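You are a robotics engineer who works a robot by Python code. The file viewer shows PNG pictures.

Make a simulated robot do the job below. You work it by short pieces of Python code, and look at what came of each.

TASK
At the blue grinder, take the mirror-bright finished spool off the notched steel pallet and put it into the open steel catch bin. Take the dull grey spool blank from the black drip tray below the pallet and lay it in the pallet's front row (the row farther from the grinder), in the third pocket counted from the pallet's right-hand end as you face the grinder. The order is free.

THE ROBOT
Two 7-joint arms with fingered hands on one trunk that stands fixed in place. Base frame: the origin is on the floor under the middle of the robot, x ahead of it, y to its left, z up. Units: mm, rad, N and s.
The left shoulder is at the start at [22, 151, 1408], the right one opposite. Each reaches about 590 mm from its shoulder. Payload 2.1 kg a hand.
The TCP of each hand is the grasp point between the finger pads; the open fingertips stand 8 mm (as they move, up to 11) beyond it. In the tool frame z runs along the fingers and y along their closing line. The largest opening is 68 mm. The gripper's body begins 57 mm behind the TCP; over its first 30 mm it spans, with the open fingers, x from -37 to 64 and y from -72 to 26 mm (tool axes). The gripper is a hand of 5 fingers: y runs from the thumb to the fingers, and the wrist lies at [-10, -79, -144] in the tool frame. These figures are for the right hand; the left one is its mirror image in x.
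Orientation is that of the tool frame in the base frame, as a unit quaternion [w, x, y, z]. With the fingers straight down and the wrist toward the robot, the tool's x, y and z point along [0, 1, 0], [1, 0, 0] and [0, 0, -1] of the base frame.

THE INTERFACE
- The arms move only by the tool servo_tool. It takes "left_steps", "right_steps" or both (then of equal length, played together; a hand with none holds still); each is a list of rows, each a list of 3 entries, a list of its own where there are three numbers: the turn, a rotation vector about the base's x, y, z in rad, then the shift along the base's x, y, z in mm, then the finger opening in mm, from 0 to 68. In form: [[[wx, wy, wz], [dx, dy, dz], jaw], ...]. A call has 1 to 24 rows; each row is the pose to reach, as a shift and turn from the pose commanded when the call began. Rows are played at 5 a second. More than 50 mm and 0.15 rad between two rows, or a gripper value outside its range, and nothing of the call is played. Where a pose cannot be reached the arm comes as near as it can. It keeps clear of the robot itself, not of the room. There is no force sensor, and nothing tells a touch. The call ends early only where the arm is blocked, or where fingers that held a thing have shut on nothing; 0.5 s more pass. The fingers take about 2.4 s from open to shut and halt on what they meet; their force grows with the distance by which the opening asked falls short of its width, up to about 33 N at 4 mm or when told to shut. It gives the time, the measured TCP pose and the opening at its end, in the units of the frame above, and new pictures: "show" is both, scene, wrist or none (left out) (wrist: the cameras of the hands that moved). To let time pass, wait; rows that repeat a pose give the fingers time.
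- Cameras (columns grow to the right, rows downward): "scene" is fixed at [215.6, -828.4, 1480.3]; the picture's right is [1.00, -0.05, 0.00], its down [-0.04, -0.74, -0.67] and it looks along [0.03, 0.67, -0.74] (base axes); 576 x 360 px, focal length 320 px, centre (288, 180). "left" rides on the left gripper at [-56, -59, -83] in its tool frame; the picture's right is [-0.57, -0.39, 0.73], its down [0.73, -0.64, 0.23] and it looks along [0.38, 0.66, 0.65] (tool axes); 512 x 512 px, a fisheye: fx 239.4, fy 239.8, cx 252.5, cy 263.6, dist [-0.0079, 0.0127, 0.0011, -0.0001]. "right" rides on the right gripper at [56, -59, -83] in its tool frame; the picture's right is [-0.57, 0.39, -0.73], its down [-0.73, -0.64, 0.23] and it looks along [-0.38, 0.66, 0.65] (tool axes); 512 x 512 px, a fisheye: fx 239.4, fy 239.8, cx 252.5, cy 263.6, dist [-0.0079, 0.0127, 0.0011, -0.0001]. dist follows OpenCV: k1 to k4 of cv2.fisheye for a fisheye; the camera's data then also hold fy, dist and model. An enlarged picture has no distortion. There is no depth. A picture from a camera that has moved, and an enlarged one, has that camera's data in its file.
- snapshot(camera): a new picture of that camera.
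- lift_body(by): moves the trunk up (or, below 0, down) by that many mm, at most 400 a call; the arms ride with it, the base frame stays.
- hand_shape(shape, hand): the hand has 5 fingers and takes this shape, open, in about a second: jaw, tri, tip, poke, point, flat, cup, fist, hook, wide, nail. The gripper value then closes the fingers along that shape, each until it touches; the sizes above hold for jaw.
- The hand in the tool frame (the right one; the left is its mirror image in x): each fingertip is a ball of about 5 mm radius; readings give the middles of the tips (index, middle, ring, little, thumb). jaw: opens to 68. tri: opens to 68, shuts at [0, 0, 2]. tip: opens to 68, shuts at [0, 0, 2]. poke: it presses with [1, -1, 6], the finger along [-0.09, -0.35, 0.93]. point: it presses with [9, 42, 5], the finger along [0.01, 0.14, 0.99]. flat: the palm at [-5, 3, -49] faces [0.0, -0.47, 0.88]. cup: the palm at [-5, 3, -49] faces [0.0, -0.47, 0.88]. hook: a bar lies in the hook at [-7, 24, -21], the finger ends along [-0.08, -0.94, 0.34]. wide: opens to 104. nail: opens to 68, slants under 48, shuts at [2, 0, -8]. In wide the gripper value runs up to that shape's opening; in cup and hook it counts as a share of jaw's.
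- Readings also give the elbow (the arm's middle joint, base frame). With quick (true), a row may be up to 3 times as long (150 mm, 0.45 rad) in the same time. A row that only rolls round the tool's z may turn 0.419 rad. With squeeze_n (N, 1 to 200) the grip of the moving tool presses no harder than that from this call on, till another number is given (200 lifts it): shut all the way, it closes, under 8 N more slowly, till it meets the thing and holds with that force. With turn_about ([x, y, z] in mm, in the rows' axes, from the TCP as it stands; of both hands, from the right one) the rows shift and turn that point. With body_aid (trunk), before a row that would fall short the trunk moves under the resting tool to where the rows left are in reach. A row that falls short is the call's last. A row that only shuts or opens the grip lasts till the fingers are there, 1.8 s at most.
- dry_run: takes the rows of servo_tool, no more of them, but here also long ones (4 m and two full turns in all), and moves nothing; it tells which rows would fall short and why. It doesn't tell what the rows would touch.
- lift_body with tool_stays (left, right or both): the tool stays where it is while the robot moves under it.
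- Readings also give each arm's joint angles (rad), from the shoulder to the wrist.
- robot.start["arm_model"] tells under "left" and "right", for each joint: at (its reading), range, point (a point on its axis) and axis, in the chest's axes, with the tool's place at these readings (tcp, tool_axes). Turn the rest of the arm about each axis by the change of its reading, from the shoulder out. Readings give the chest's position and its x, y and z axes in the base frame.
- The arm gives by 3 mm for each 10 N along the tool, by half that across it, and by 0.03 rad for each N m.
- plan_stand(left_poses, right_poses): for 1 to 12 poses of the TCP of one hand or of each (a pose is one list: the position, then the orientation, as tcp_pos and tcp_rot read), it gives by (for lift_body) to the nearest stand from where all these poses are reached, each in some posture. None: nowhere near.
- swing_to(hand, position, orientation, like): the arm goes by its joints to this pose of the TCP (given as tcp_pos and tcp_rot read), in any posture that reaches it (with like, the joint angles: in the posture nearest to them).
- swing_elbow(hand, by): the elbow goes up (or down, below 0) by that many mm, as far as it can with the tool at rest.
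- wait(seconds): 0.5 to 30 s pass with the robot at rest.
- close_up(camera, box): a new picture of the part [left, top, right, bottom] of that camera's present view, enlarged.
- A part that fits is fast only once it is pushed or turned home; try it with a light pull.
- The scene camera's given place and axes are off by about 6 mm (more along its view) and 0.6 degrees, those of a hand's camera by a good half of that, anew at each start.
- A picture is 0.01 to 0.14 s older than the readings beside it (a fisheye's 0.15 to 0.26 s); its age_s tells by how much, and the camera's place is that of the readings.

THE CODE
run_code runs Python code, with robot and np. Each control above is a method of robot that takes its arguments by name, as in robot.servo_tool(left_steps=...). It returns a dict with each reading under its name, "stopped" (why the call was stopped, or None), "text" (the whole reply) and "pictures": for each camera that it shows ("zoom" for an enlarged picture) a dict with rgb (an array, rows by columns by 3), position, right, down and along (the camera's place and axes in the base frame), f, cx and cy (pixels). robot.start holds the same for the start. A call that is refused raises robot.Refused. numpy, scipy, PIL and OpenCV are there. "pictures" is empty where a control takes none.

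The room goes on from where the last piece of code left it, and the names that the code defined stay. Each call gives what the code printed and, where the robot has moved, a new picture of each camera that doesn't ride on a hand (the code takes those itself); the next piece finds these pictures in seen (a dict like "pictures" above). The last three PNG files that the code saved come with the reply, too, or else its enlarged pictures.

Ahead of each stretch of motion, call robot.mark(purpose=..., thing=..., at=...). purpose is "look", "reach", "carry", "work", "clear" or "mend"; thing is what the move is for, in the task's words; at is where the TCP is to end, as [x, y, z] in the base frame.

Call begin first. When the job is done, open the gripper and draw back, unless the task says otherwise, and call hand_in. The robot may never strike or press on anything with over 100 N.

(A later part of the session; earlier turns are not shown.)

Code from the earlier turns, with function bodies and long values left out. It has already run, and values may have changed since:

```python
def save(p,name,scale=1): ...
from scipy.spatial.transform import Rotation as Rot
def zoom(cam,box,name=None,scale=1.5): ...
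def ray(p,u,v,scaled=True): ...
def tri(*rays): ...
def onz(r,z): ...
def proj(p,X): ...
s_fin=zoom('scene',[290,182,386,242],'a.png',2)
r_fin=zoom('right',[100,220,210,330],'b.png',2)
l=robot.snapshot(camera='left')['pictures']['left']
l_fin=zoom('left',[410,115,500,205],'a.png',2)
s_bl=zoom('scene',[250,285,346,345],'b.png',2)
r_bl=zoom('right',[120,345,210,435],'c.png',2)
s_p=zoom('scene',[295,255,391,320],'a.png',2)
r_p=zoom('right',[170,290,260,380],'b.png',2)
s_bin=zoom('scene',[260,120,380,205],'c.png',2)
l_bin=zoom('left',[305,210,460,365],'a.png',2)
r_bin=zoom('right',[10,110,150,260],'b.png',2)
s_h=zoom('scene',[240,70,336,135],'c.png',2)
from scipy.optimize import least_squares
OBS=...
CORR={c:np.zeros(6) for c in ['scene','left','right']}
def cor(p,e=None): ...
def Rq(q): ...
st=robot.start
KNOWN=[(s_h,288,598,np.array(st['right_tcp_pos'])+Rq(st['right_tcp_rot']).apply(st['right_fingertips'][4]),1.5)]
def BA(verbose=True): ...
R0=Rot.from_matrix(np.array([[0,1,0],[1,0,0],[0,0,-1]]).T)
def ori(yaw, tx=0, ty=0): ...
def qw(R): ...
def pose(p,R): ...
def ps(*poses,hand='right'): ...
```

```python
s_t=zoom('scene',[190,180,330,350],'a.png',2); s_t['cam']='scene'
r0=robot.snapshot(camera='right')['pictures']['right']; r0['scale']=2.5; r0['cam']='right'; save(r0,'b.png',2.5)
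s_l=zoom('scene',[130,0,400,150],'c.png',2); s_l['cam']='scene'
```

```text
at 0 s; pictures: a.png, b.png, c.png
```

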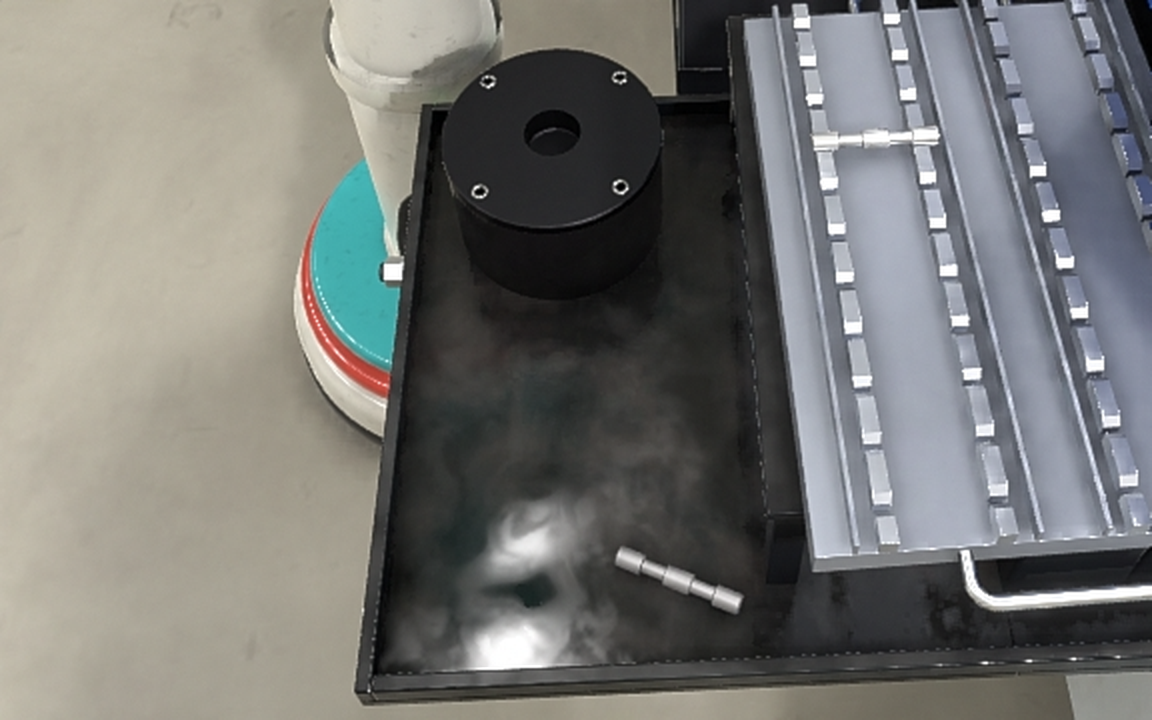

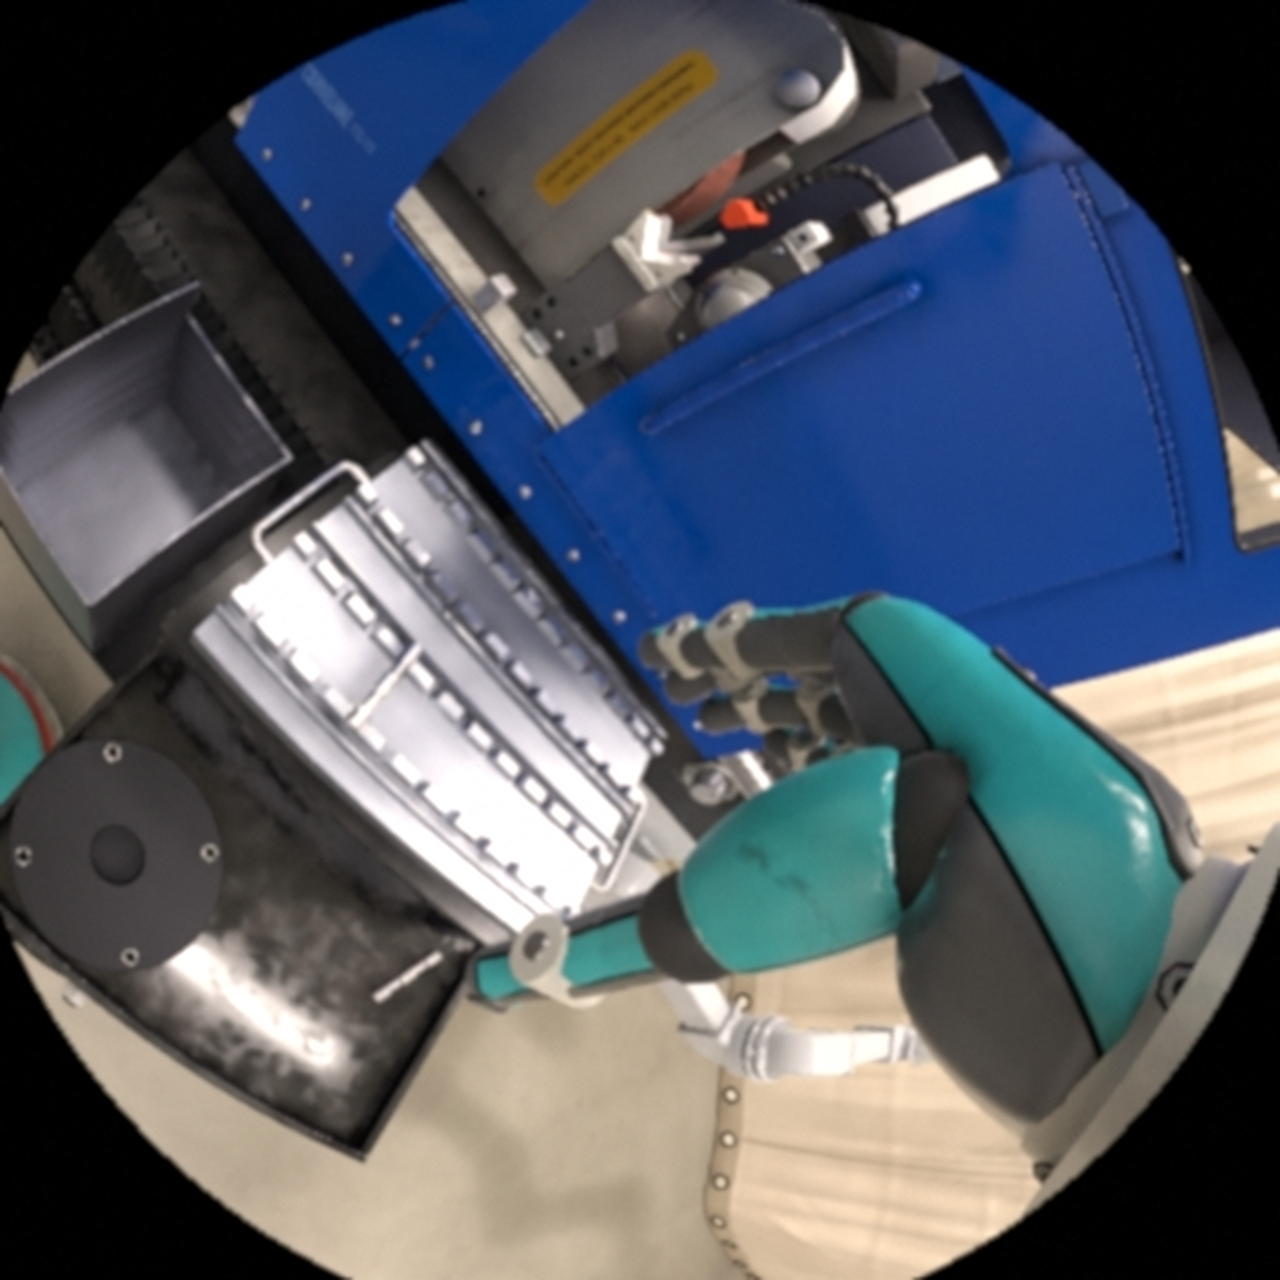

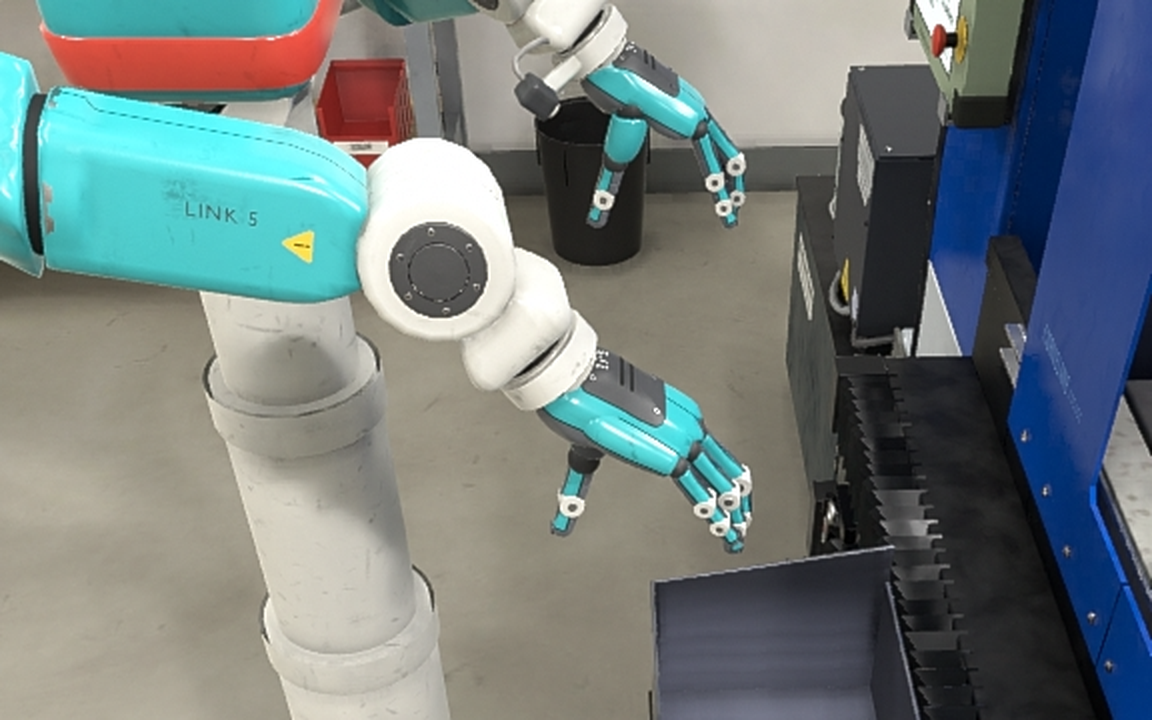

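```python
l['cam']='left'
def T(*obs): return tri(*[ray(cor(p),u,v) for p,u,v in obs])
print('drum screws',T((s_t,619,77),(r0,112,751)),T((s_t,620,186),(r0,209,852)),T((s_t,480,190),(r0,130,957)),T((s_t,488,81),(r0,24,856)))
print('drum edges',[onz(ray(cor(s_t),u,v),725) for u,v in [(443,140),(663,135),(550,227),(555,48)]])
print('tray corner',T((s_t,356,692),(r0,364,1160)))
print('tray corners',[onz(ray(cor(s_t),u,v),645) for u,v in [(421,104),(356,692),(1150,660),(1150,642),(380,675)]])
print('stand corner',T((s_bin,371,541),(l_bin,843,326)), onz(ray(cor(s_bl),662,197),752))
print('pallet corner',onz(ray(cor(s_bl),797,318),764))
print('leg foot',onz(ray(cor(s_bl),660,393),623.5),onz(ray(cor(s_bl),748,393),623.5))
print('blue screws',T((s_l,1026,436),(r_bin,559,378)),T((s_l,1046,490),(r_bin,654,504)),T((s_l,1067,551),(r_bin,734,611)))
print('pulley',T((s_l,829,520),(r_bin,60,333)))
s0=robot.start['pictures']['scene']; s0['cam']='scene'
print('door handle',T((s0,408,153),(r0,650,425)),T((s0,435,81),(r0,912,290)))
AM=robot.start['arm_model']
def fk(hand,q):
    m=AM[hand]; R=np.eye(3); t=np.zeros(3); pts=[]
    for i in range(7):
        a=np.array(m['axis'][i]); a=a/np.linalg.norm(a); P=np.array(m['point'][i])
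        pts.append(R@P+t)
        Ri=Rot.from_rotvec(a*(q[i]-m['at'][i])).as_matrix()
        t=R@(P-Ri@P)+t; R=R@Ri
    return R@np.array(m['tcp'])+t, R@np.array(m['tool_axes']).T, np.array(pts)
CH=np.array(st['chest position']); CA=np.array(st['chest axes']).T
def fkb(hand,q,dz=0):
    p,R,pts=fk(hand,q); c=CH+[0,0,dz]
    return CA@p+c, CA@R, pts@CA.T+c
def ik(hand,p,R,q0,dz=0,w=2.0):
    rg=np.array(AM[hand]['range']); q0=np.clip(np.array(q0),rg[:,0]+.021,rg[:,1]-.021)
    def f(q):
        P,M,_=fkb(hand,q,dz)
        return np.r_[P-p,200*(Rot.from_matrix(M)*R.inv()).as_rotvec(),w*(q-q0)]
    s=least_squares(f,q0,bounds=(rg[:,0]+.02,rg[:,1]-.02))
    return s.x,np.linalg.norm(s.fun[:6])
for h in ['left','right']: print(fkb(h,st[h+'_joint angles']))
```

```text
drum screws (array([ 193.2, -219.2,  721.4]), [0.6, 0.6]) (array([ 192.5, -313.2,  722.1]), [0.3, 0.3]) (array([  99.2, -313.1,  723.8]), [0.0, 0.0]) (array([  99.9, -220.4,  723.6]), [0.3, 0.3])
drum edges [array([  71.8, -271.6,  725. ]), array([ 222.3, -274.6,  725. ]), array([ 146.6, -344.9,  725. ]), array([ 146.6, -193.1,  725. ])]
tray corner (array([  36.2, -595.7,  638.9]), [1.2, 1.2])
tray corners [array([  36.6, -177.4,  645. ]), array([  36.3, -597.2,  645. ]), array([ 490.8, -602. ,  645. ]), array([ 493.4, -592.3,  645. ]), array([  49. , -588.9,  645. ])]
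stand corner (array([ 272.5, -183.4,  741.8]), [0.2, 0.2]) [ 270.1 -548.6  752. ]
pallet corner [ 292.1 -576.5  764. ]
leg foot [ 275.4 -541.7  623.5] [ 294.4 -542.6  623.5]
blue screws (array([560.5, 134.2, 810.2]), [0.4, 0.4]) (array([559. ,  56.3, 812. ]), [0.1, 0.1]) (array([557.7, -20.2, 812.3]), [0.6, 0.6])
pulley (array([443.2, 349.1, 564.1]), [4.2, 4.2])
door handle (array([ 524.4, -294.3,  964.8]), [0.6, 0.6]) (array([ 522.9, -295. , 1152.5]), [0.5, 0.5])
(array([ 247.91070484,  -45.79441632, 1095.62005326]), array([[ 2.43977453e-04,  9.99907477e-01,  1.25353388e-03],
       [ 1.00000602e+00, -2.95049558e-04, -9.78917011e-04],
       [-9.78200357e-04,  1.25359976e-03, -9.99913497e-01]]), array([[  21.61713   ,   91.69646   , 1408.21023   ],
       [  21.62794583,  150.89666   , 1408.22864014],
       [  30.92254893,  152.16818807, 1343.34529783],
       [  66.01947242,  133.65988025, 1193.56787937],
       [ 103.7865263 ,   75.54775949, 1192.20636733],
       [ 168.46886432,  -35.77743553, 1239.29073638],
       [ 201.6538671 ,  -35.79174276, 1195.37724042]]))
(array([ 229.73204953, -312.25283974, 1079.70785749]), array([[-7.51131286e-04,  9.99907269e-01,  1.91853827e-03],
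       [ 1.00000566e+00,  7.94882591e-04, -2.61429332e-03],
       [-2.61848123e-03,  1.91528537e-03, -9.99913302e-01]]), array([[  21.58451   ,  -91.60434   , 1408.24359   ],
       [  21.57368478, -150.80454   , 1408.22517995],
       [  -4.3392399 , -201.25936001, 1375.40384548],
       [ -42.47718165, -323.1356503 , 1287.69737865],
       [  17.9388089 , -336.14943201, 1256.41283341],
       [ 150.22128758, -321.81809082, 1223.40221703],
       [ 183.43198238, -321.92653943, 1179.60725513]]))
at 0 s; pictures: none, as the robot has not moved
```

```python
print('lean test',ori(-90,0,30).apply([56,-59,-83]),ori(-90,0,30).apply([-10,-79,-144]))
P=[('fin',(357,-323.5,779),ori(-88.5)),('fin_up',(357,-323.5,880),ori(-88.5)),('bin_up',(345,-70,830),ori(-45,15)),('bin',(345,-70,648),ori(-45,15)),('blank_up',(200,-530,830),ori(-114,0,33)),('blank',(221.7,-538.9,632),ori(-114,0,33)),('pocket',(358.7,-488.8,782),ori(-88.5,0,33))]
print(ps(*[pose(p,R) for _,p,R in P]))
for dz in (-380,-420,-460):
    q=st['right_joint angles']
    for n,p,R in P:
        q,e=ik('right',np.array(p),R,q,dz); pts=fkb('right',q,dz)[2]
        print(dz,n,q.round(2),round(e,1),'elbow',pts[3].round(),'wrist',pts[5].round())
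def ease(n):
    t=np.arange(1,n+1)/n; a=min(0.5,2.5/n)
    s=np.where(t<a,t*t/(2*a),np.where(t>1-a,1-a-(1-t)**2/(2*a),t-a/2))/(1-a)
    return s
def line_rows(dp,dR,j0,j1,n):
    rv=dR.as_rotvec()
    return [[(rv*s).tolist(),(np.array(dp,float)*s).tolist(),float(j0+(j1-j0)*s)] for s in ease(n)]
rr=line_rows(np.array([350,-323.5,1070])-st['right_tcp_pos'],ori(-88.5)*Rq(st['right_tcp_rot']).inv(),68,34,14)
ll=line_rows(np.array([230,175,1096])-st['left_tcp_pos'],Rot.identity(),68,68,14)
print(robot.dry_run(right_steps=rr,left_steps=ll)['text'])
s_c=zoom('scene',[230,0,326,60],'a.png',2); s_c['cam']='scene'
r_f=zoom('right',[170,220,370,420],'b.png',2); r_f['cam']='right'
```

```text
lean test [ 6.99742261 59.         99.88010851] [-80.66025404  79.         119.70765814]
by: -500.0
-380 fin [ 0.56  0.39 -0.05  1.41 -0.29 -1.85  1.3 ] 0.1 elbow [ 149. -233.  869.] wrist [ 345. -245.  923.]
-380 fin_up [ 0.82  0.15  0.25  1.54 -0.77 -1.99  0.79] 0.1 elbow [ 195. -190.  899.] wrist [ 345. -245. 1024.]
-380 bin_up [ 0.53 -0.38 -0.11  1.75 -0.67 -1.99  0.65] 8.9 elbow [144. -67. 866.] wrist [310. -51. 983.]
-380 bin [ 0.34 -0.3  -0.04  1.18 -0.58 -1.31  0.98] 0.0 elbow [113. -86. 839.] wrist [310. -49. 807.]
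-380 blank_up [ 0.28  0.41  1.09  1.72 -0.21 -1.37  0.98] 0.0 elbow [  84. -259.  847.] wrist [ 153. -422.  945.]
-380 blank [ 0.39  0.61  0.89  0.3  -0.82 -0.29  1.89] 2.7 elbow [  98. -293.  879.] wrist [ 174. -430.  749.]
-380 pocket [ 0.47  0.54  0.57  1.11 -0.02 -0.98  1.06] 0.1 elbow [ 121. -275.  877.] wrist [ 270. -412.  897.]
-420 fin [ 0.63  0.42 -0.06  1.49 -0.28 -1.99  1.24] 0.1 elbow [ 159. -239.  841.] wrist [ 345. -245.  923.]
-420 fin_up [ 0.97  0.08  0.33  1.53 -0.95 -1.99  0.63] 0.1 elbow [ 214. -176.  885.] wrist [ 345. -245. 1024.]
-420 bin_up [ 0.6  -0.38 -0.1   1.77 -0.69 -1.99  0.61] 33.5 elbow [155. -67. 835.] wrist [310. -54. 965.]
-420 bin [ 0.32 -0.33 -0.05  1.39 -0.6  -1.48  0.88] 0.0 elbow [109. -78. 800.] wrist [310. -49. 807.]
-420 blank_up [ 0.41  0.46  1.1   1.78 -0.27 -1.51  0.87] 0.0 elbow [ 105. -268.  822.] wrist [ 153. -422.  945.]
-420 blank [ 0.34  0.39  1.16  0.9  -0.43 -0.58  1.2 ] 0.1 elbow [  93. -255.  809.] wrist [ 175. -431.  747.]
-420 pocket [ 0.66  0.41  0.81  1.24 -0.21 -1.12  0.78] 0.0 elbow [ 152. -255.  845.] wrist [ 270. -412.  897.]
-460 fin [ 1.09  0.94 -0.96  1.53  0.65 -1.99  1.83] 0.3 elbow [ 157. -315.  893.] wrist [ 345. -245.  923.]
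-460 fin_up [ 1.87  0.98 -1.66  1.47  1.09 -1.99  1.86] 0.1 elbow [ 159. -318.  987.] wrist [ 345. -245. 1024.]
-460 bin_up [ 1.68  0.5  -1.52  1.75  1.33 -1.82  1.99] 0.0 elbow [ 224. -233.  971.] wrist [310. -49. 989.]
-460 bin [ 1.27  0.42 -1.78  1.54  0.93 -1.41  2.08] 0.0 elbow [ 220. -216.  880.] wrist [310. -49. 807.]
-460 blank_up [ 1.49  1.97 -1.53  1.8   0.79 -1.25  2.17] 0.0 elbow [ -41. -362.  955.] wrist [ 153. -422.  945.]
-460 blank [ 0.7   1.4  -1.62  1.18  0.47 -0.69  2.98] 0.2 elbow [  60. -362.  900.] wrist [ 175. -431.  747.]
-460 pocket [ 1.18  1.42 -1.33  1.31  0.81 -0.9   1.95] 0.1 elbow [  76. -363.  932.] wrist [ 270. -412.  897.]
every row is in reach
left fingertips at the last pose, as now bent (base frame): [[267.0, 172.0, 1094.0], [268.0, 183.0, 1093.0], [268.0, 194.0, 1096.0], [266.0, 204.0, 1108.0], [190.0, 176.0, 1095.0]]
right fingertips at the last pose, as now bent (base frame): [[354.0, -360.0, 1069.0], [343.0, -361.0, 1068.0], [332.0, -362.0, 1071.0], [322.0, -360.0, 1083.0], [348.0, -283.0, 1070.0]]
at 0 s; pictures: scene, a.png, b.png
```

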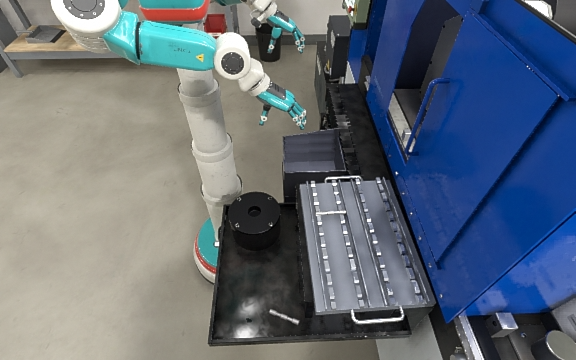

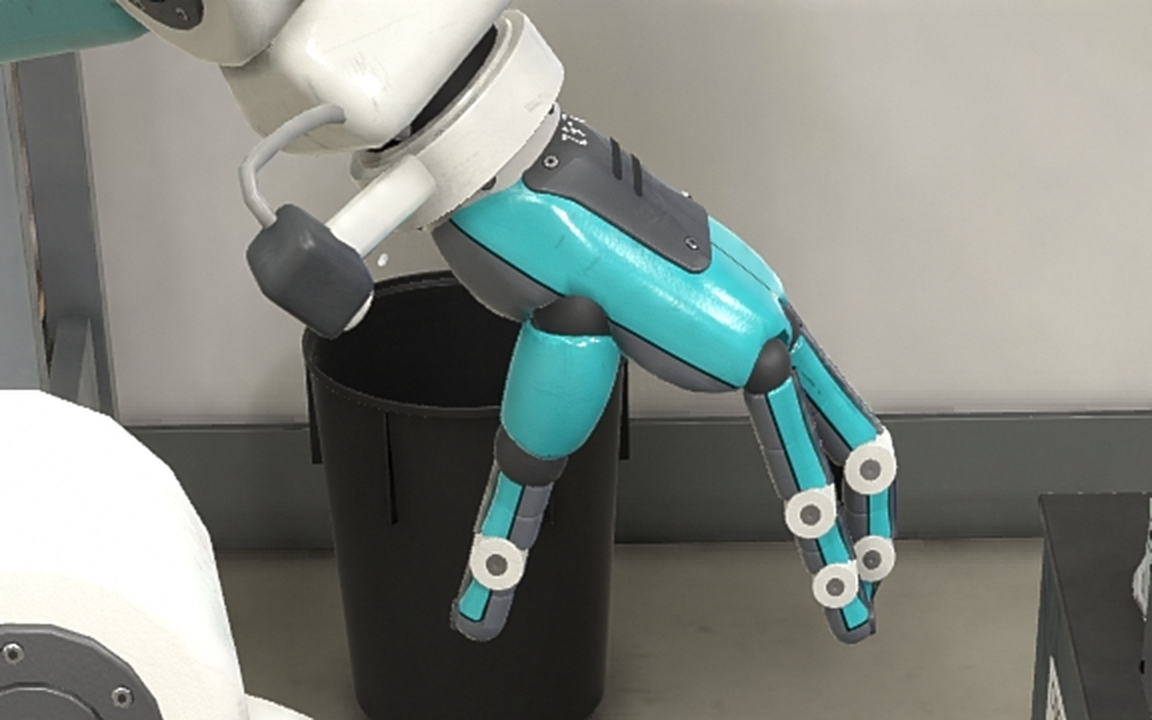

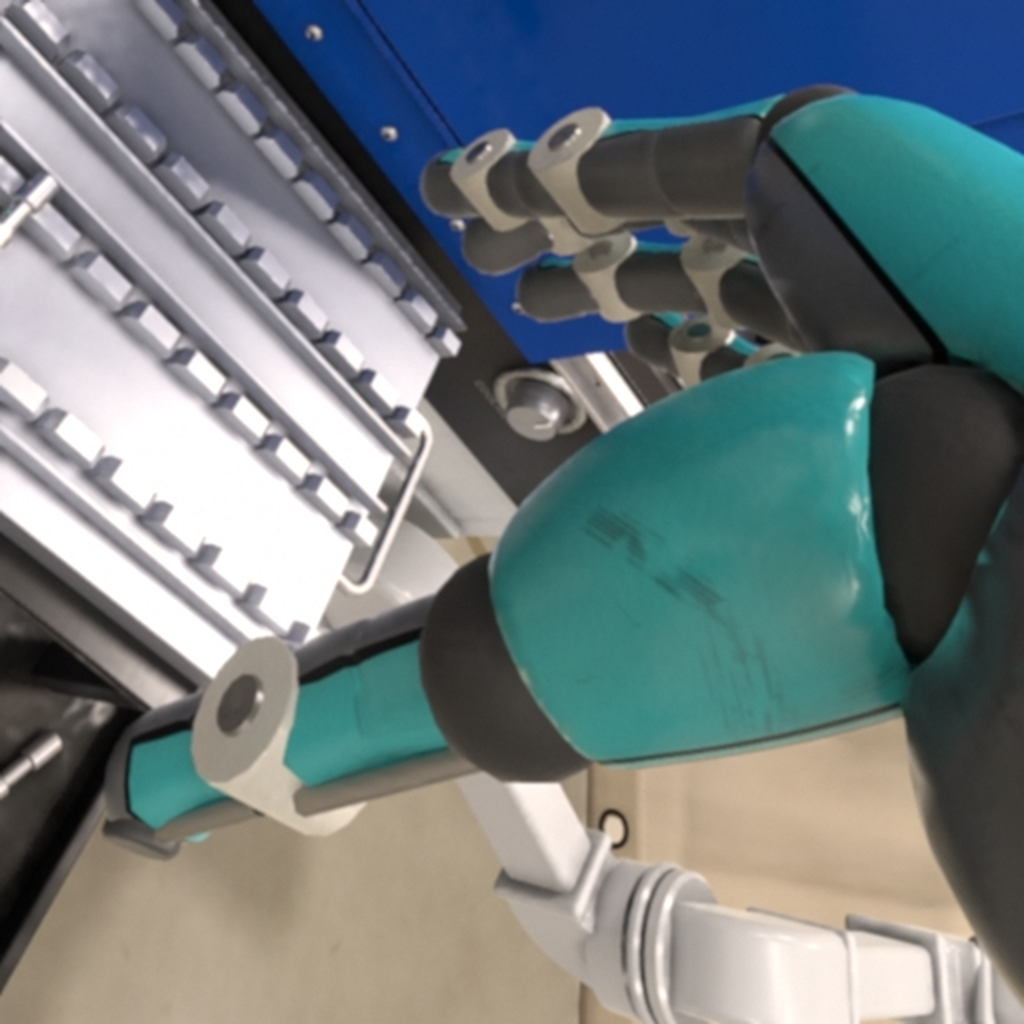

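```python
def show(r,keys=('right',)):
    print('t',r['time_s'],'stopped',r['stopped'])
    for h in keys:
        for k in ['tcp_pos','tcp_rot','grip_width','fingertips','joint angles','elbow']: print(' ',h,k,np.array(r[h+'_'+k]).tolist())
    print('  chest',np.array(r['chest position']).tolist(),np.array(r['chest axes']).tolist())
robot.mark(purpose='reach',thing='finished spool',at=[357,-323.5,779])
r=robot.hand_shape(shape='tri',hand='right'); show(r)
R_fin=ori(-88.5,0,12)
rr=line_rows(np.array([345,-323.5,1070])-r['right_tcp_pos'],R_fin*Rq(r['right_tcp_rot']).inv(),68,34,14)
ll=line_rows(np.array([230,175,1096])-r['left_tcp_pos'],Rot.identity(),68,68,14)
d=robot.dry_run(right_steps=rr,left_steps=ll)['text']; print(d)
if d.startswith('every row'):
    r=robot.servo_tool(right_steps=rr,left_steps=ll,show='wrist'); show(r,('right','left'))
    w1=r['pictures']['right']; w1['scale']=2; w1['cam']='right'; save(w1,'a.png',2)
    save(r['pictures']['left'],'b.png',1.5)
    s_h2=zoom('scene',[280,50,400,135],'c.png',2); s_h2['cam']='scene'; r_h2=r
```

```text
t 0.9 stopped None
  right tcp_pos [231.8, -314.7, 1078.2]
  right tcp_rot [-0.002, 0.707, 0.707, 0.0]
  right grip_width 64.4
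  right fingertips [[5.5, 38.5, 1.9], [-6.0, 38.6, 2.8], [-16.2, -4.3, -34.6], [-24.1, -6.0, -36.0], [-0.3, -38.9, 0.9]]
  right joint angles [-0.66, 0.88, 0.267, 1.918, 0.775, -0.688, 0.166]
  right elbow [-41.0, -322.7, 1291.2]
  chest [3.9, -2.8, 1408.2] [[0.9999, 0.0001, -0.0101], [-0.0001, 1.0, 0.002], [0.0101, -0.002, 0.9999]]
every row is in reach
left fingertips at the last pose, as now bent (base frame): [[267.0, 172.0, 1093.0], [268.0, 183.0, 1092.0], [268.0, 194.0, 1095.0], [266.0, 204.0, 1107.0], [190.0, 176.0, 1094.0]]
right fingertips at the last pose, as now bent (base frame): [[351.0, -360.0, 1070.0], [339.0, -361.0, 1067.0], [321.0, -317.0, 1102.0], [313.0, -316.0, 1101.0], [343.0, -283.0, 1070.0]]
t 5.0 stopped None
  right tcp_pos [344.0, -321.3, 1071.8]
  right tcp_rot [0.001, 0.995, 0.014, 0.102]
  right grip_width 33.6
  right fingertips [[4.9, 22.3, 3.3], [-5.9, 21.3, 3.3], [-15.4, -4.8, -35.7], [-24.0, -4.9, -39.7], [-0.1, -22.0, 2.2]]
  right joint angles [0.267, 0.23, 0.138, 1.407, -0.421, -1.389, 1.457]
  right elbow [99.4, -205.4, 1208.9]
  left tcp_pos [229.4, 175.8, 1095.6]
  left tcp_rot [-0.002, 0.707, 0.707, 0.0]
  left grip_width 67.6
  left fingertips [[-4.4, 38.5, 1.9], [7.2, 38.9, 2.6], [17.9, 38.9, 0.1], [28.3, 37.2, -11.8], [0.2, -39.6, 0.8]]
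  left joint angles [-0.286, 0.976, -0.461, 2.327, 0.087, -1.098, 1.0]
  left elbow [3.7, 322.8, 1275.8]
  chest [6.0, 0.1, 1408.9] [[0.9999, 0.0, -0.0108], [0.0, 1.0, -0.0003], [0.0108, 0.0003, 0.9999]]
at 5 s; pictures: scene, a.png, b.png, c.png
```

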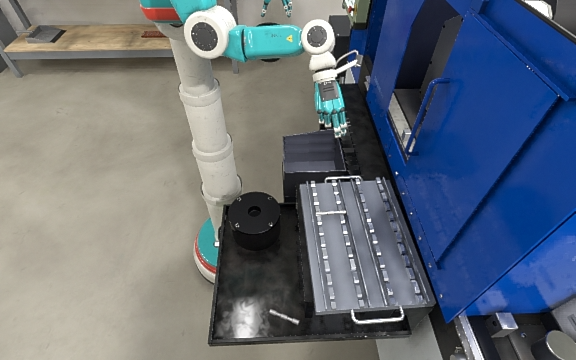

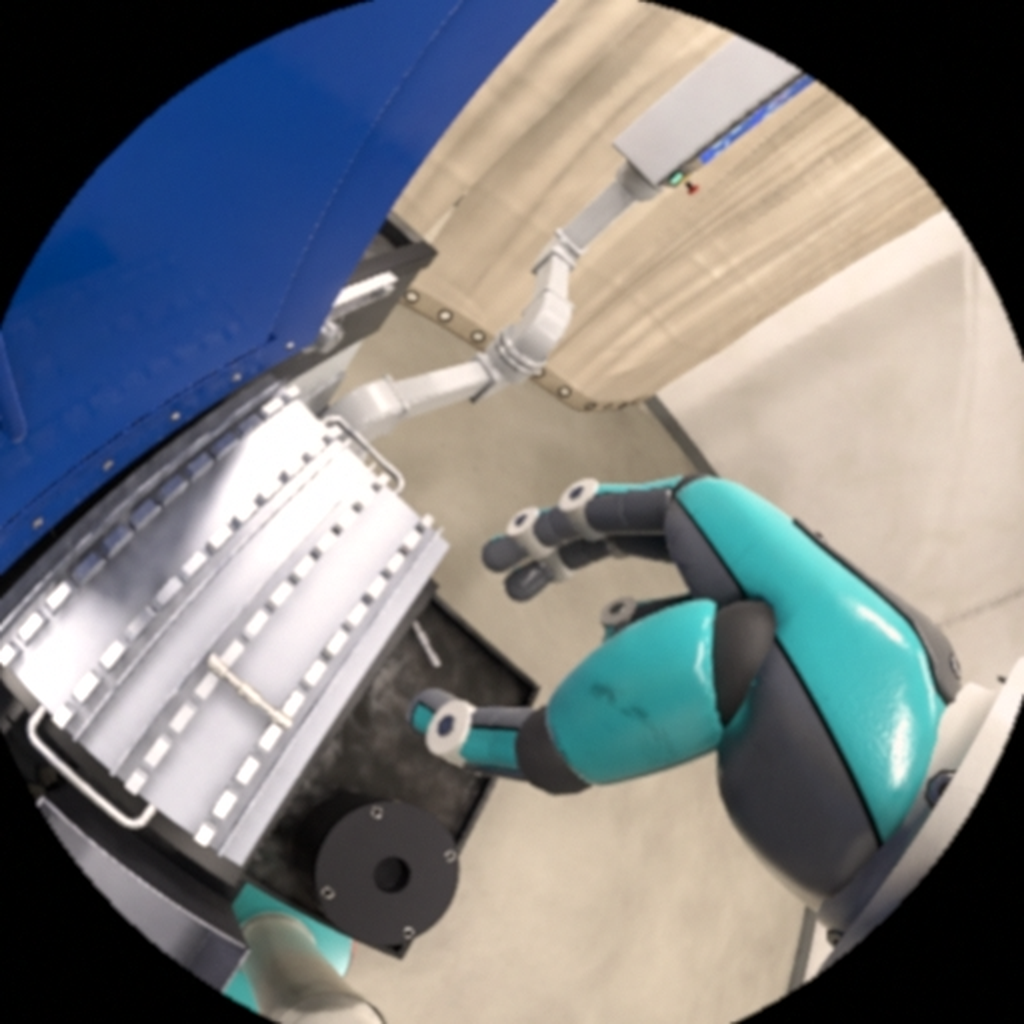

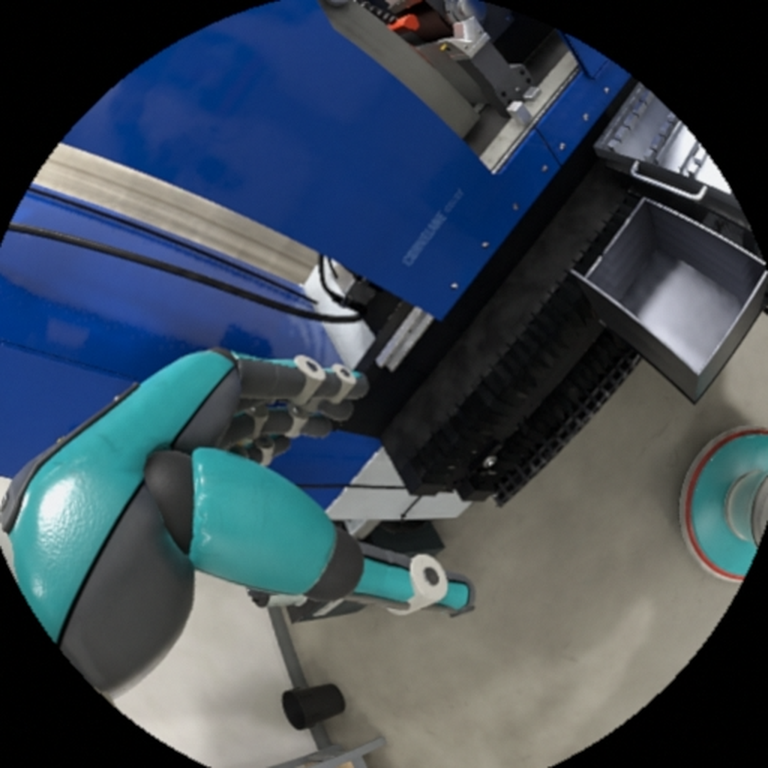

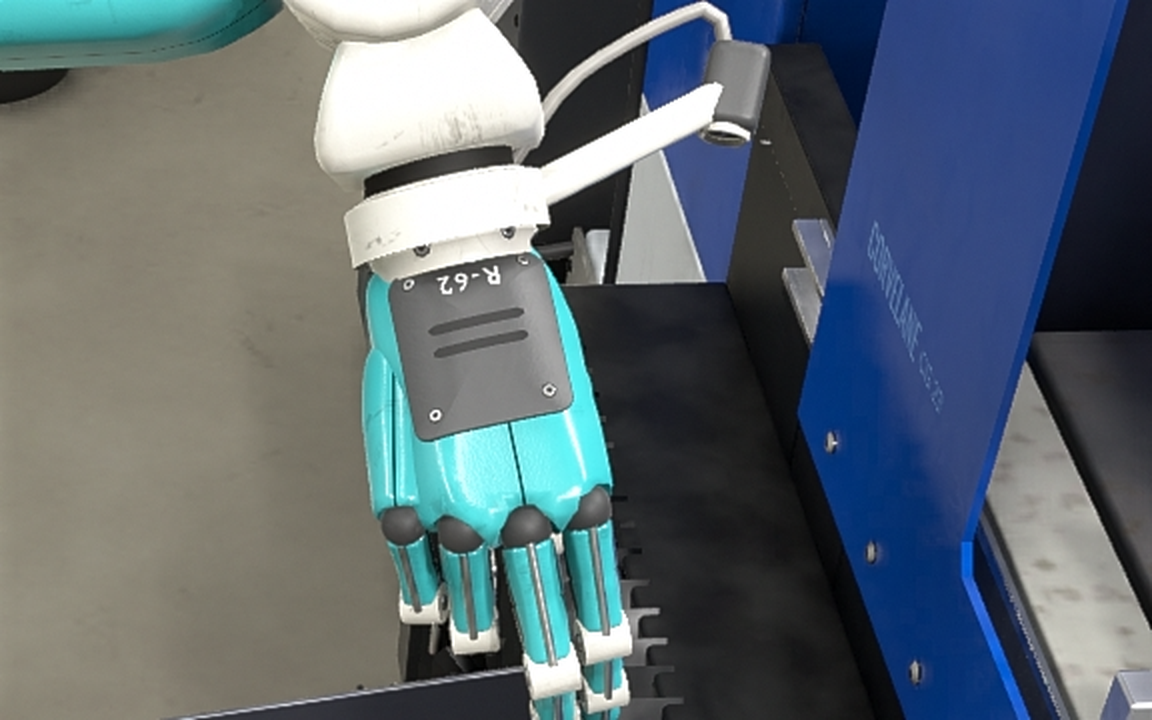

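```python
_z=zoom
def zoom(cam,box,name=None,scale=2):
    z=_z(cam,box,name,scale); z['cam']=cam; return z
r2_fin=zoom('right',[85,305,165,385],'a.png')
r2_bl=zoom('right',[180,290,244,354],'b.png')
r2_p=zoom('right',[145,225,230,310],'c.png')
```

```text
at 5 s; pictures: a.png, b.png, c.png
```

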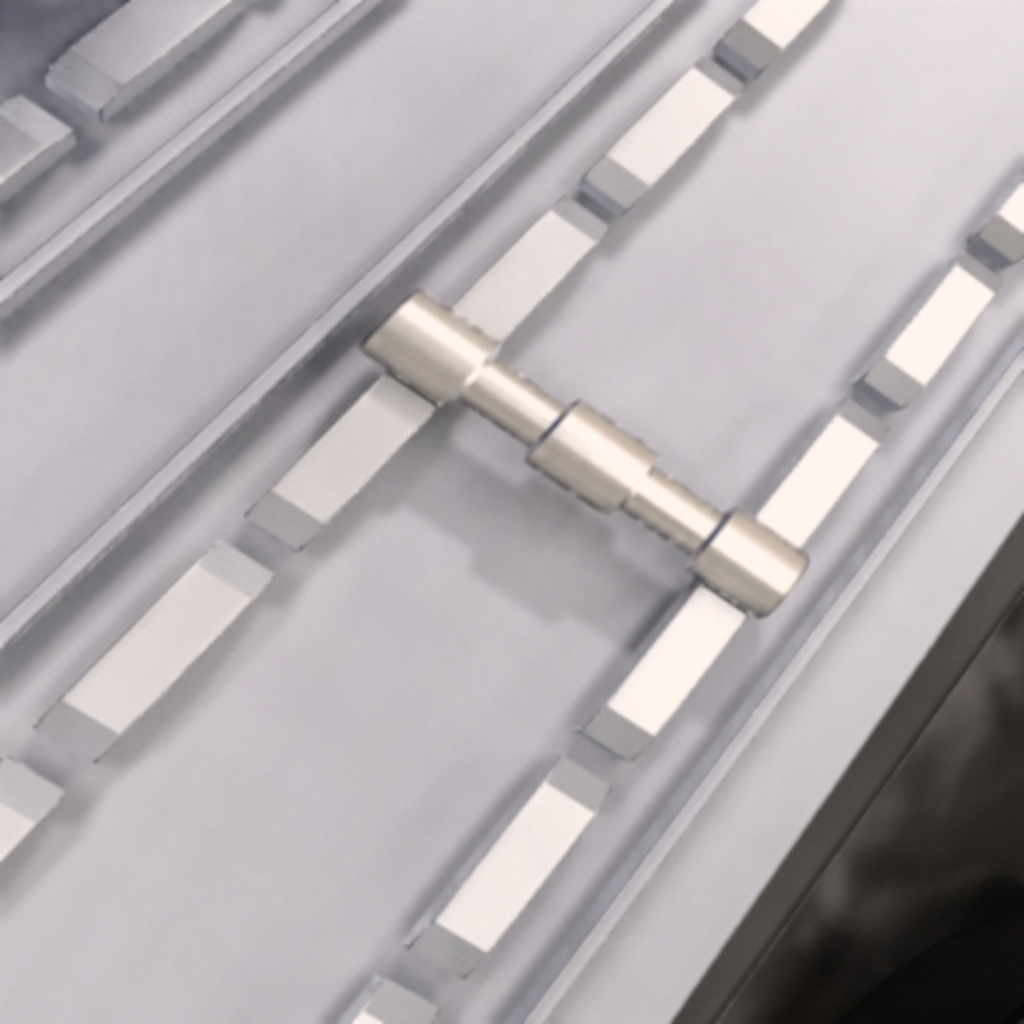

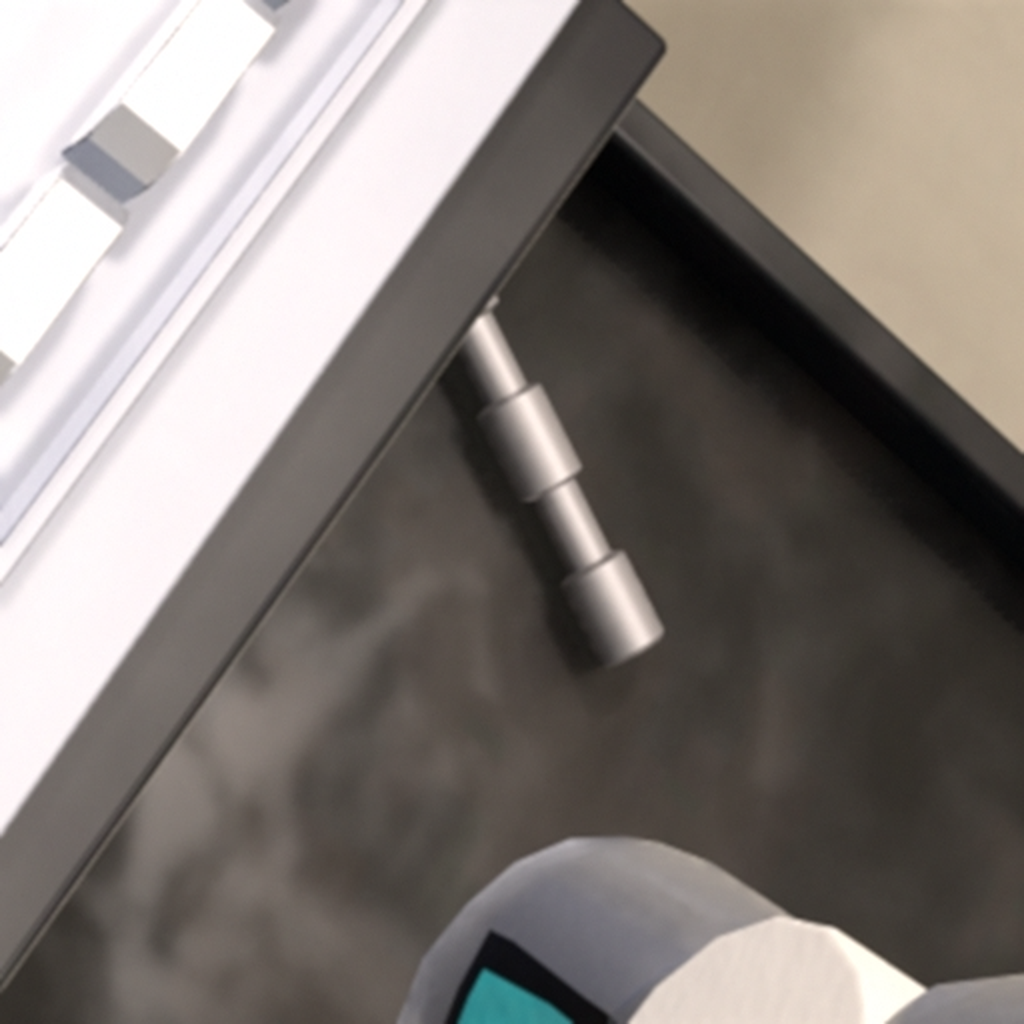

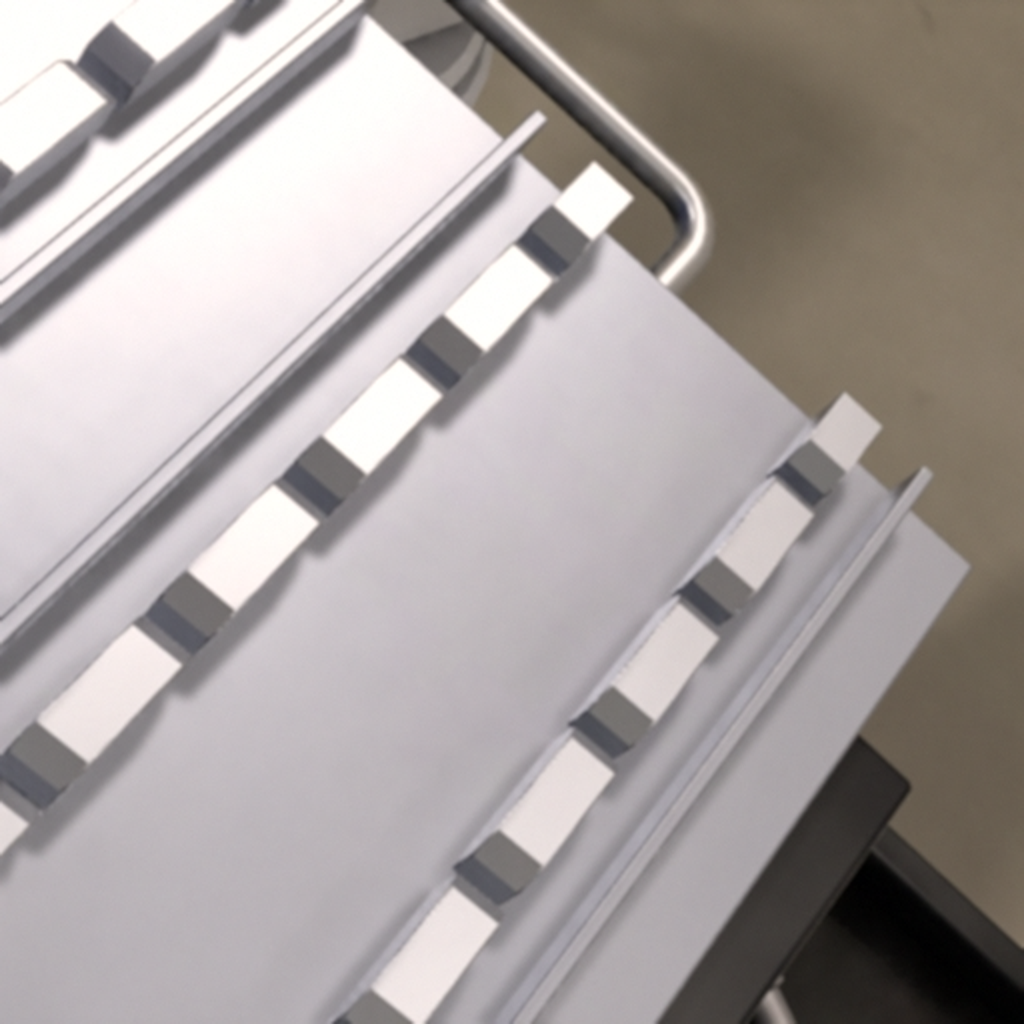

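```python
def add(p,**kw):
    for k,(u,v) in kw.items(): OBS.setdefault(k,[]).append((p,u,v))
add(r2_fin,fin_mid=(592,456),fin_far=(390,319),fin_near=(786,588))
add(r2_bl,bl_mid=(530,442),bl_near=(637,649),stand_c=(666,46))
add(r2_p,fT2a=(445,315),fT2b=(484,352),fT2c=(552,279),fT2d=(514,245),fT3a=(323,435),fT3b=(366,475),fT3c=(442,396),fT3d=(400,358),fT4a=(189,570),fT4b=(234,612),fT4c=(319,523),fT4d=(275,485),
 nT2a=(717,556),nT2b=(755,593),nT2c=(812,513),nT2d=(775,478),nT3a=(612,684),nT3b=(653,723),nT3c=(718,638),nT3d=(678,601),nT4a=(499,826),nT4b=(541,867),nT4c=(614,773),nT4d=(572,735),pal_c=(970,567))
add(s_bl,stand_c=(662,197),pal_c=(797,318))
def vkey(p): return tuple(np.round(p['position'],1))
VIEW={}
def BA(only=None):
    cams=list(CORR)
    sig={'scene':np.array([.007]*3+[4,4,6]),'left':np.array([.004]*3+[2,2,3]),'right':np.array([.004]*3+[2,2,3])}
    sv=np.array([.002]*3+[.6]*3)
    names=[n for n in OBS if len({vkey(p) for p,_,_ in OBS[n]})>1]
    allo=[(i,p,u,v) for i,n in enumerate(names) for p,u,v in OBS[n]]+[(-1,p,u,v) for p,u,v,_,_ in KNOWN]
    views=sorted({vkey(p) for _,p,_,_ in allo if p['cam']!='scene'})
    Rm=np.array([np.array([p['right'],p['down'],p['along']]).T for _,p,_,_ in allo]); O=np.array([p['position'] for _,p,_,_ in allo])
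    dc=np.array([np.linalg.solve(R,ray(p,u,v)[1]) for R,(_,p,u,v) in zip(Rm,allo)])
    ci=np.array([cams.index(p['cam']) for _,p,_,_ in allo]); pi=np.array([a[0] for a in allo])
    vi=np.array([views.index(vkey(p)) if (p['cam']!='scene' and i>=0) else len(views) for i,p,_,_ in allo])
    m=pi>=0; S=np.concatenate([sig[c] for c in cams]+[sv]*len(views))
    W=np.ones(len(allo))
    def solve(x):
        x=x*S; e=x[:18].reshape(3,6)[ci]+np.vstack([x[18:].reshape(-1,6),np.zeros(6)])[vi]
        d=np.einsum('nij,nj->ni',Rm,Rot.from_rotvec(e[:,:3]).apply(dc)); d/=np.linalg.norm(d,axis=1)[:,None]
        o=O+np.einsum('nij,nj->ni',Rm,e[:,3:]); M=np.eye(3)-d[:,:,None]*d[:,None,:]
        A=np.zeros((len(names),3,3));b=np.zeros((len(names),3)); Mw=M*(W**2)[:,None,None]
        np.add.at(A,pi[m],Mw[m]); np.add.at(b,pi[m],np.einsum('nij,nj->ni',Mw,o)[m])
        X=np.linalg.solve(A,b[...,None])[...,0]
        Pn=np.vstack([X[pi[m]]]+[k[3] for k in KNOWN])
        return X,np.einsum('nij,nj->ni',M,Pn-o),np.linalg.norm(Pn-o,axis=1)
    dist=solve(np.zeros(len(S)))[2]; W=1/(0.2+dist*0.0005); W[~m]=[1/k[4] for k in KNOWN]
    s=least_squares(lambda x:np.r_[x,(solve(x)[1]*W[:,None]).ravel()],np.zeros(len(S)))
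    x=s.x*S
    for i,c in enumerate(cams): CORR[c]=x[6*i:6*i+6]; print(c,(CORR[c][:3]*1000).round(1),CORR[c][3:].round(1))
    for i,v in enumerate(views): VIEW[v]=x[18+6*i:24+6*i]
    X,rs,_=solve(s.x); rn=np.linalg.norm(rs,axis=1)
    print('cost',round(s.cost,1),'known res',rn[~m].round(1))
    PT=dict(zip(names,X))
    for i,n in enumerate(names):
        if only is None or n.startswith(only): print(n,X[i].round(1),rn[pi==i].round(1))
    near=np.mean([PT[k] for k in ['nT3a','nT3b','nT4c','nT4d']],0); far=np.mean([PT[k] for k in ['fT3a','fT3b','fT4c','fT4d']],0)
    print('pocket3',near.round(1),far.round(1),((near+far)/2).round(1),np.degrees(np.arctan2(*(far-near)[1::-1])).round(1))
    return PT
_cor=cor
def cor(p): return _cor(p,CORR[p['cam']]+VIEW.get(vkey(p),0))
PT=BA(('fin','bl','stand','pal','bin'))
r=robot.lift_body(by=-215); show(r,('right','left')); print(r['text'])
```

```text
scene [-1.3 -1.5 -5.2] [3.4 0.5 3.7]
left [-1.9 -2.5  1.8] [-0.8 -1.2  6.4]
right [3.4 3.6 0.8] [ 0.9 -2.   2.4]
cost 49.0 known res [1.4]
fin_mid [ 358.9 -321.4  779.6] [0.5 0.6 0.8 0.3]
fin_near [ 319.3 -322.2  780.2] [0.9 0.5 0.3 0.2]
fin_far [ 398.7 -320.2  779.3] [0.8 0.1 0.2 0.5]
bl_mid [ 224.6 -537.   629. ] [0.2 0.2 0.1]
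bl_near [ 188.3 -520.8  629.5] [0.2 0.3 0.3]
bl_far [ 260.9 -553.2  629.1] [0. 0.]
bin_-x-y [ 241.9 -143.6  758.7] [1.1 0.6 0.9]
bin_+x-y [ 432.5 -142.6  753.7] [0.4 0.4 0.5]
bin_-x+y [242.3  20.6 760.9] [0.4 0.  0.2]
bin_+x+y [433.3  18.2 755.2] [0.6 0.6 0.8]
bin_+x+y_hi [433.8  19.6 791. ] [0.5 0.2 0.3]
bin_floor_+x+y [430.3  18.2 636.5] [1.4 0.6 1.2]
pal_-x+y [ 284.  -204.3  763.4] [0.2 0.3 0.4]
stand_c [ 273.4 -542.4  740.2] [0.  0.1]
pal_c [ 294.9 -574.2  762.4] [0.1 0.1]
pocket3 [ 330.1 -487.8  775.9] [ 392.2 -485.8  776.2] [ 361.1 -486.8  776. ] 1.8
t 8.3 stopped None
  right tcp_pos [343.5, -321.4, 857.0]
  right tcp_rot [0.001, 0.995, 0.014, 0.102]
  right grip_width 33.5
  right fingertips [[4.9, 22.3, 3.3], [-5.9, 21.3, 3.3], [-15.4, -4.8, -35.7], [-24.0, -4.9, -39.7], [-0.1, -22.0, 2.2]]
  right joint angles [0.333, 0.0, 0.426, 1.47, -0.63, -1.278, 1.22]
  right elbow [113.0, -158.7, 988.2]
  left tcp_pos [228.2, 176.1, 881.5]
  left tcp_rot [-0.001, 0.707, 0.707, -0.001]
  left grip_width 67.6
  left fingertips [[-4.4, 38.5, 1.9], [7.2, 38.9, 2.6], [17.9, 38.9, 0.1], [28.3, 37.2, -11.8], [0.2, -39.6, 0.8]]
  left joint angles [-0.433, 0.761, -0.218, 2.363, 0.101, -1.11, 0.737]
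  left elbow [-21.2, 298.4, 1039.2]
  chest [14.9, -0.1, 1194.8] [[0.9985, 0.0, -0.054], [0.0, 1.0, -0.0003], [0.054, 0.0003, 0.9985]]
time_s: 8.3
left_tcp_pos: [228.2, 176.1, 881.5]
left_tcp_rot: [-0.001, 0.707, 0.707, -0.001]
left_grip_width: 67.6
left_shape: jaw
left_fingertips: [[-4.4, 38.5, 1.9], [7.2, 38.9, 2.6], [17.9, 38.9, 0.1], [28.3, 37.2, -11.8], [0.2, -39.6, 0.8]]
left_joint angles: [-0.433, 0.761, -0.218, 2.363, 0.101, -1.11, 0.737]
left_elbow: [-21.2, 298.4, 1039.2]
right_tcp_pos: [343.5, -321.4, 857.0]
right_tcp_rot: [0.001, 0.995, 0.014, 0.102]
right_grip_width: 33.5
right_shape: tri
right_fingertips: [[4.9, 22.3, 3.3], [-5.9, 21.3, 3.3], [-15.4, -4.8, -35.7], [-24.0, -4.9, -39.7], [-0.1, -22.0, 2.2]]
right_joint angles: [0.333, 0.0, 0.426, 1.47, -0.63, -1.278, 1.22]
right_elbow: [113.0, -158.7, 988.2]
trunk travel left (down, up): [-432.0, 471.0]
chest position: [14.9, -0.1, 1194.8]
chest axes: [[0.9985, 0.0, -0.054], [0.0, 1.0, -0.0003], [0.054, 0.0003, 0.9985]]
at 8 s; pictures: scene
```

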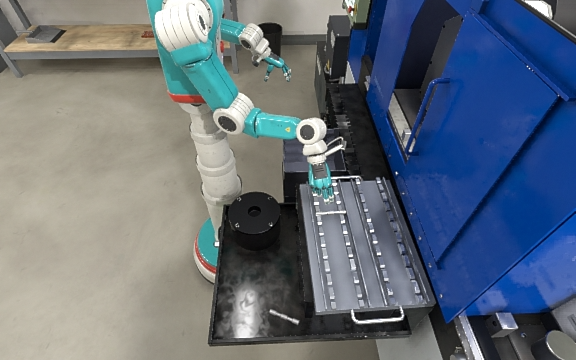

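```python
r=robot.lift_body(by=-125,tool_stays='right'); show(r,('right','left'))
def snap(cam,name=None,scale=2):
    p=robot.snapshot(camera=cam)['pictures'][cam]; p['scale']=scale; p['cam']=cam
    if name: save(p,name,scale)
    return p
def zat(cam,X,half,name=None,scale=2):
    p=snap(cam,None,1); u,v=proj(cor(p),X)
    hx=half*1.6 if cam=='scene' else half
    return zoom(cam,[int(u-hx),int(v-half),int(u+hx),int(v+half)],name,scale)
w3=snap('right','a.png'); r_3=r
r3_fin=zat('right',PT['fin_mid'],75,'b.png')
s3=zoom('scene',[275,160,371,220],'c.png')
```

```text
t 10.7 stopped None
  right tcp_pos [343.4, -321.5, 857.2]
  right tcp_rot [0.001, 0.995, 0.014, 0.103]
  right grip_width 33.5
  right fingertips [[4.9, 22.3, 3.3], [-5.9, 21.3, 3.3], [-15.4, -4.8, -35.7], [-24.0, -4.9, -39.7], [-0.1, -22.0, 2.2]]
  right joint angles [0.522, 0.035, 0.396, 1.929, -0.642, -1.777, 0.887]
  right elbow [154.7, -167.7, 874.8]
  left tcp_pos [229.0, 175.5, 755.6]
  left tcp_rot [-0.001, 0.707, 0.707, -0.001]
  left grip_width 67.6
  left fingertips [[-4.4, 38.5, 1.9], [7.2, 38.9, 2.6], [17.9, 38.9, 0.1], [28.3, 37.2, -11.8], [0.2, -39.6, 0.8]]
  left joint angles [-0.487, 0.571, -0.079, 2.403, 0.112, -1.115, 0.517]
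  left elbow [-38.0, 265.0, 900.2]
  chest [26.1, 0.3, 1068.5] [[0.9943, 0.0, -0.1065], [0.0, 1.0, -0.0002], [0.1065, 0.0002, 0.9943]]
at 11 s; pictures: scene, a.png, b.png, c.png
```

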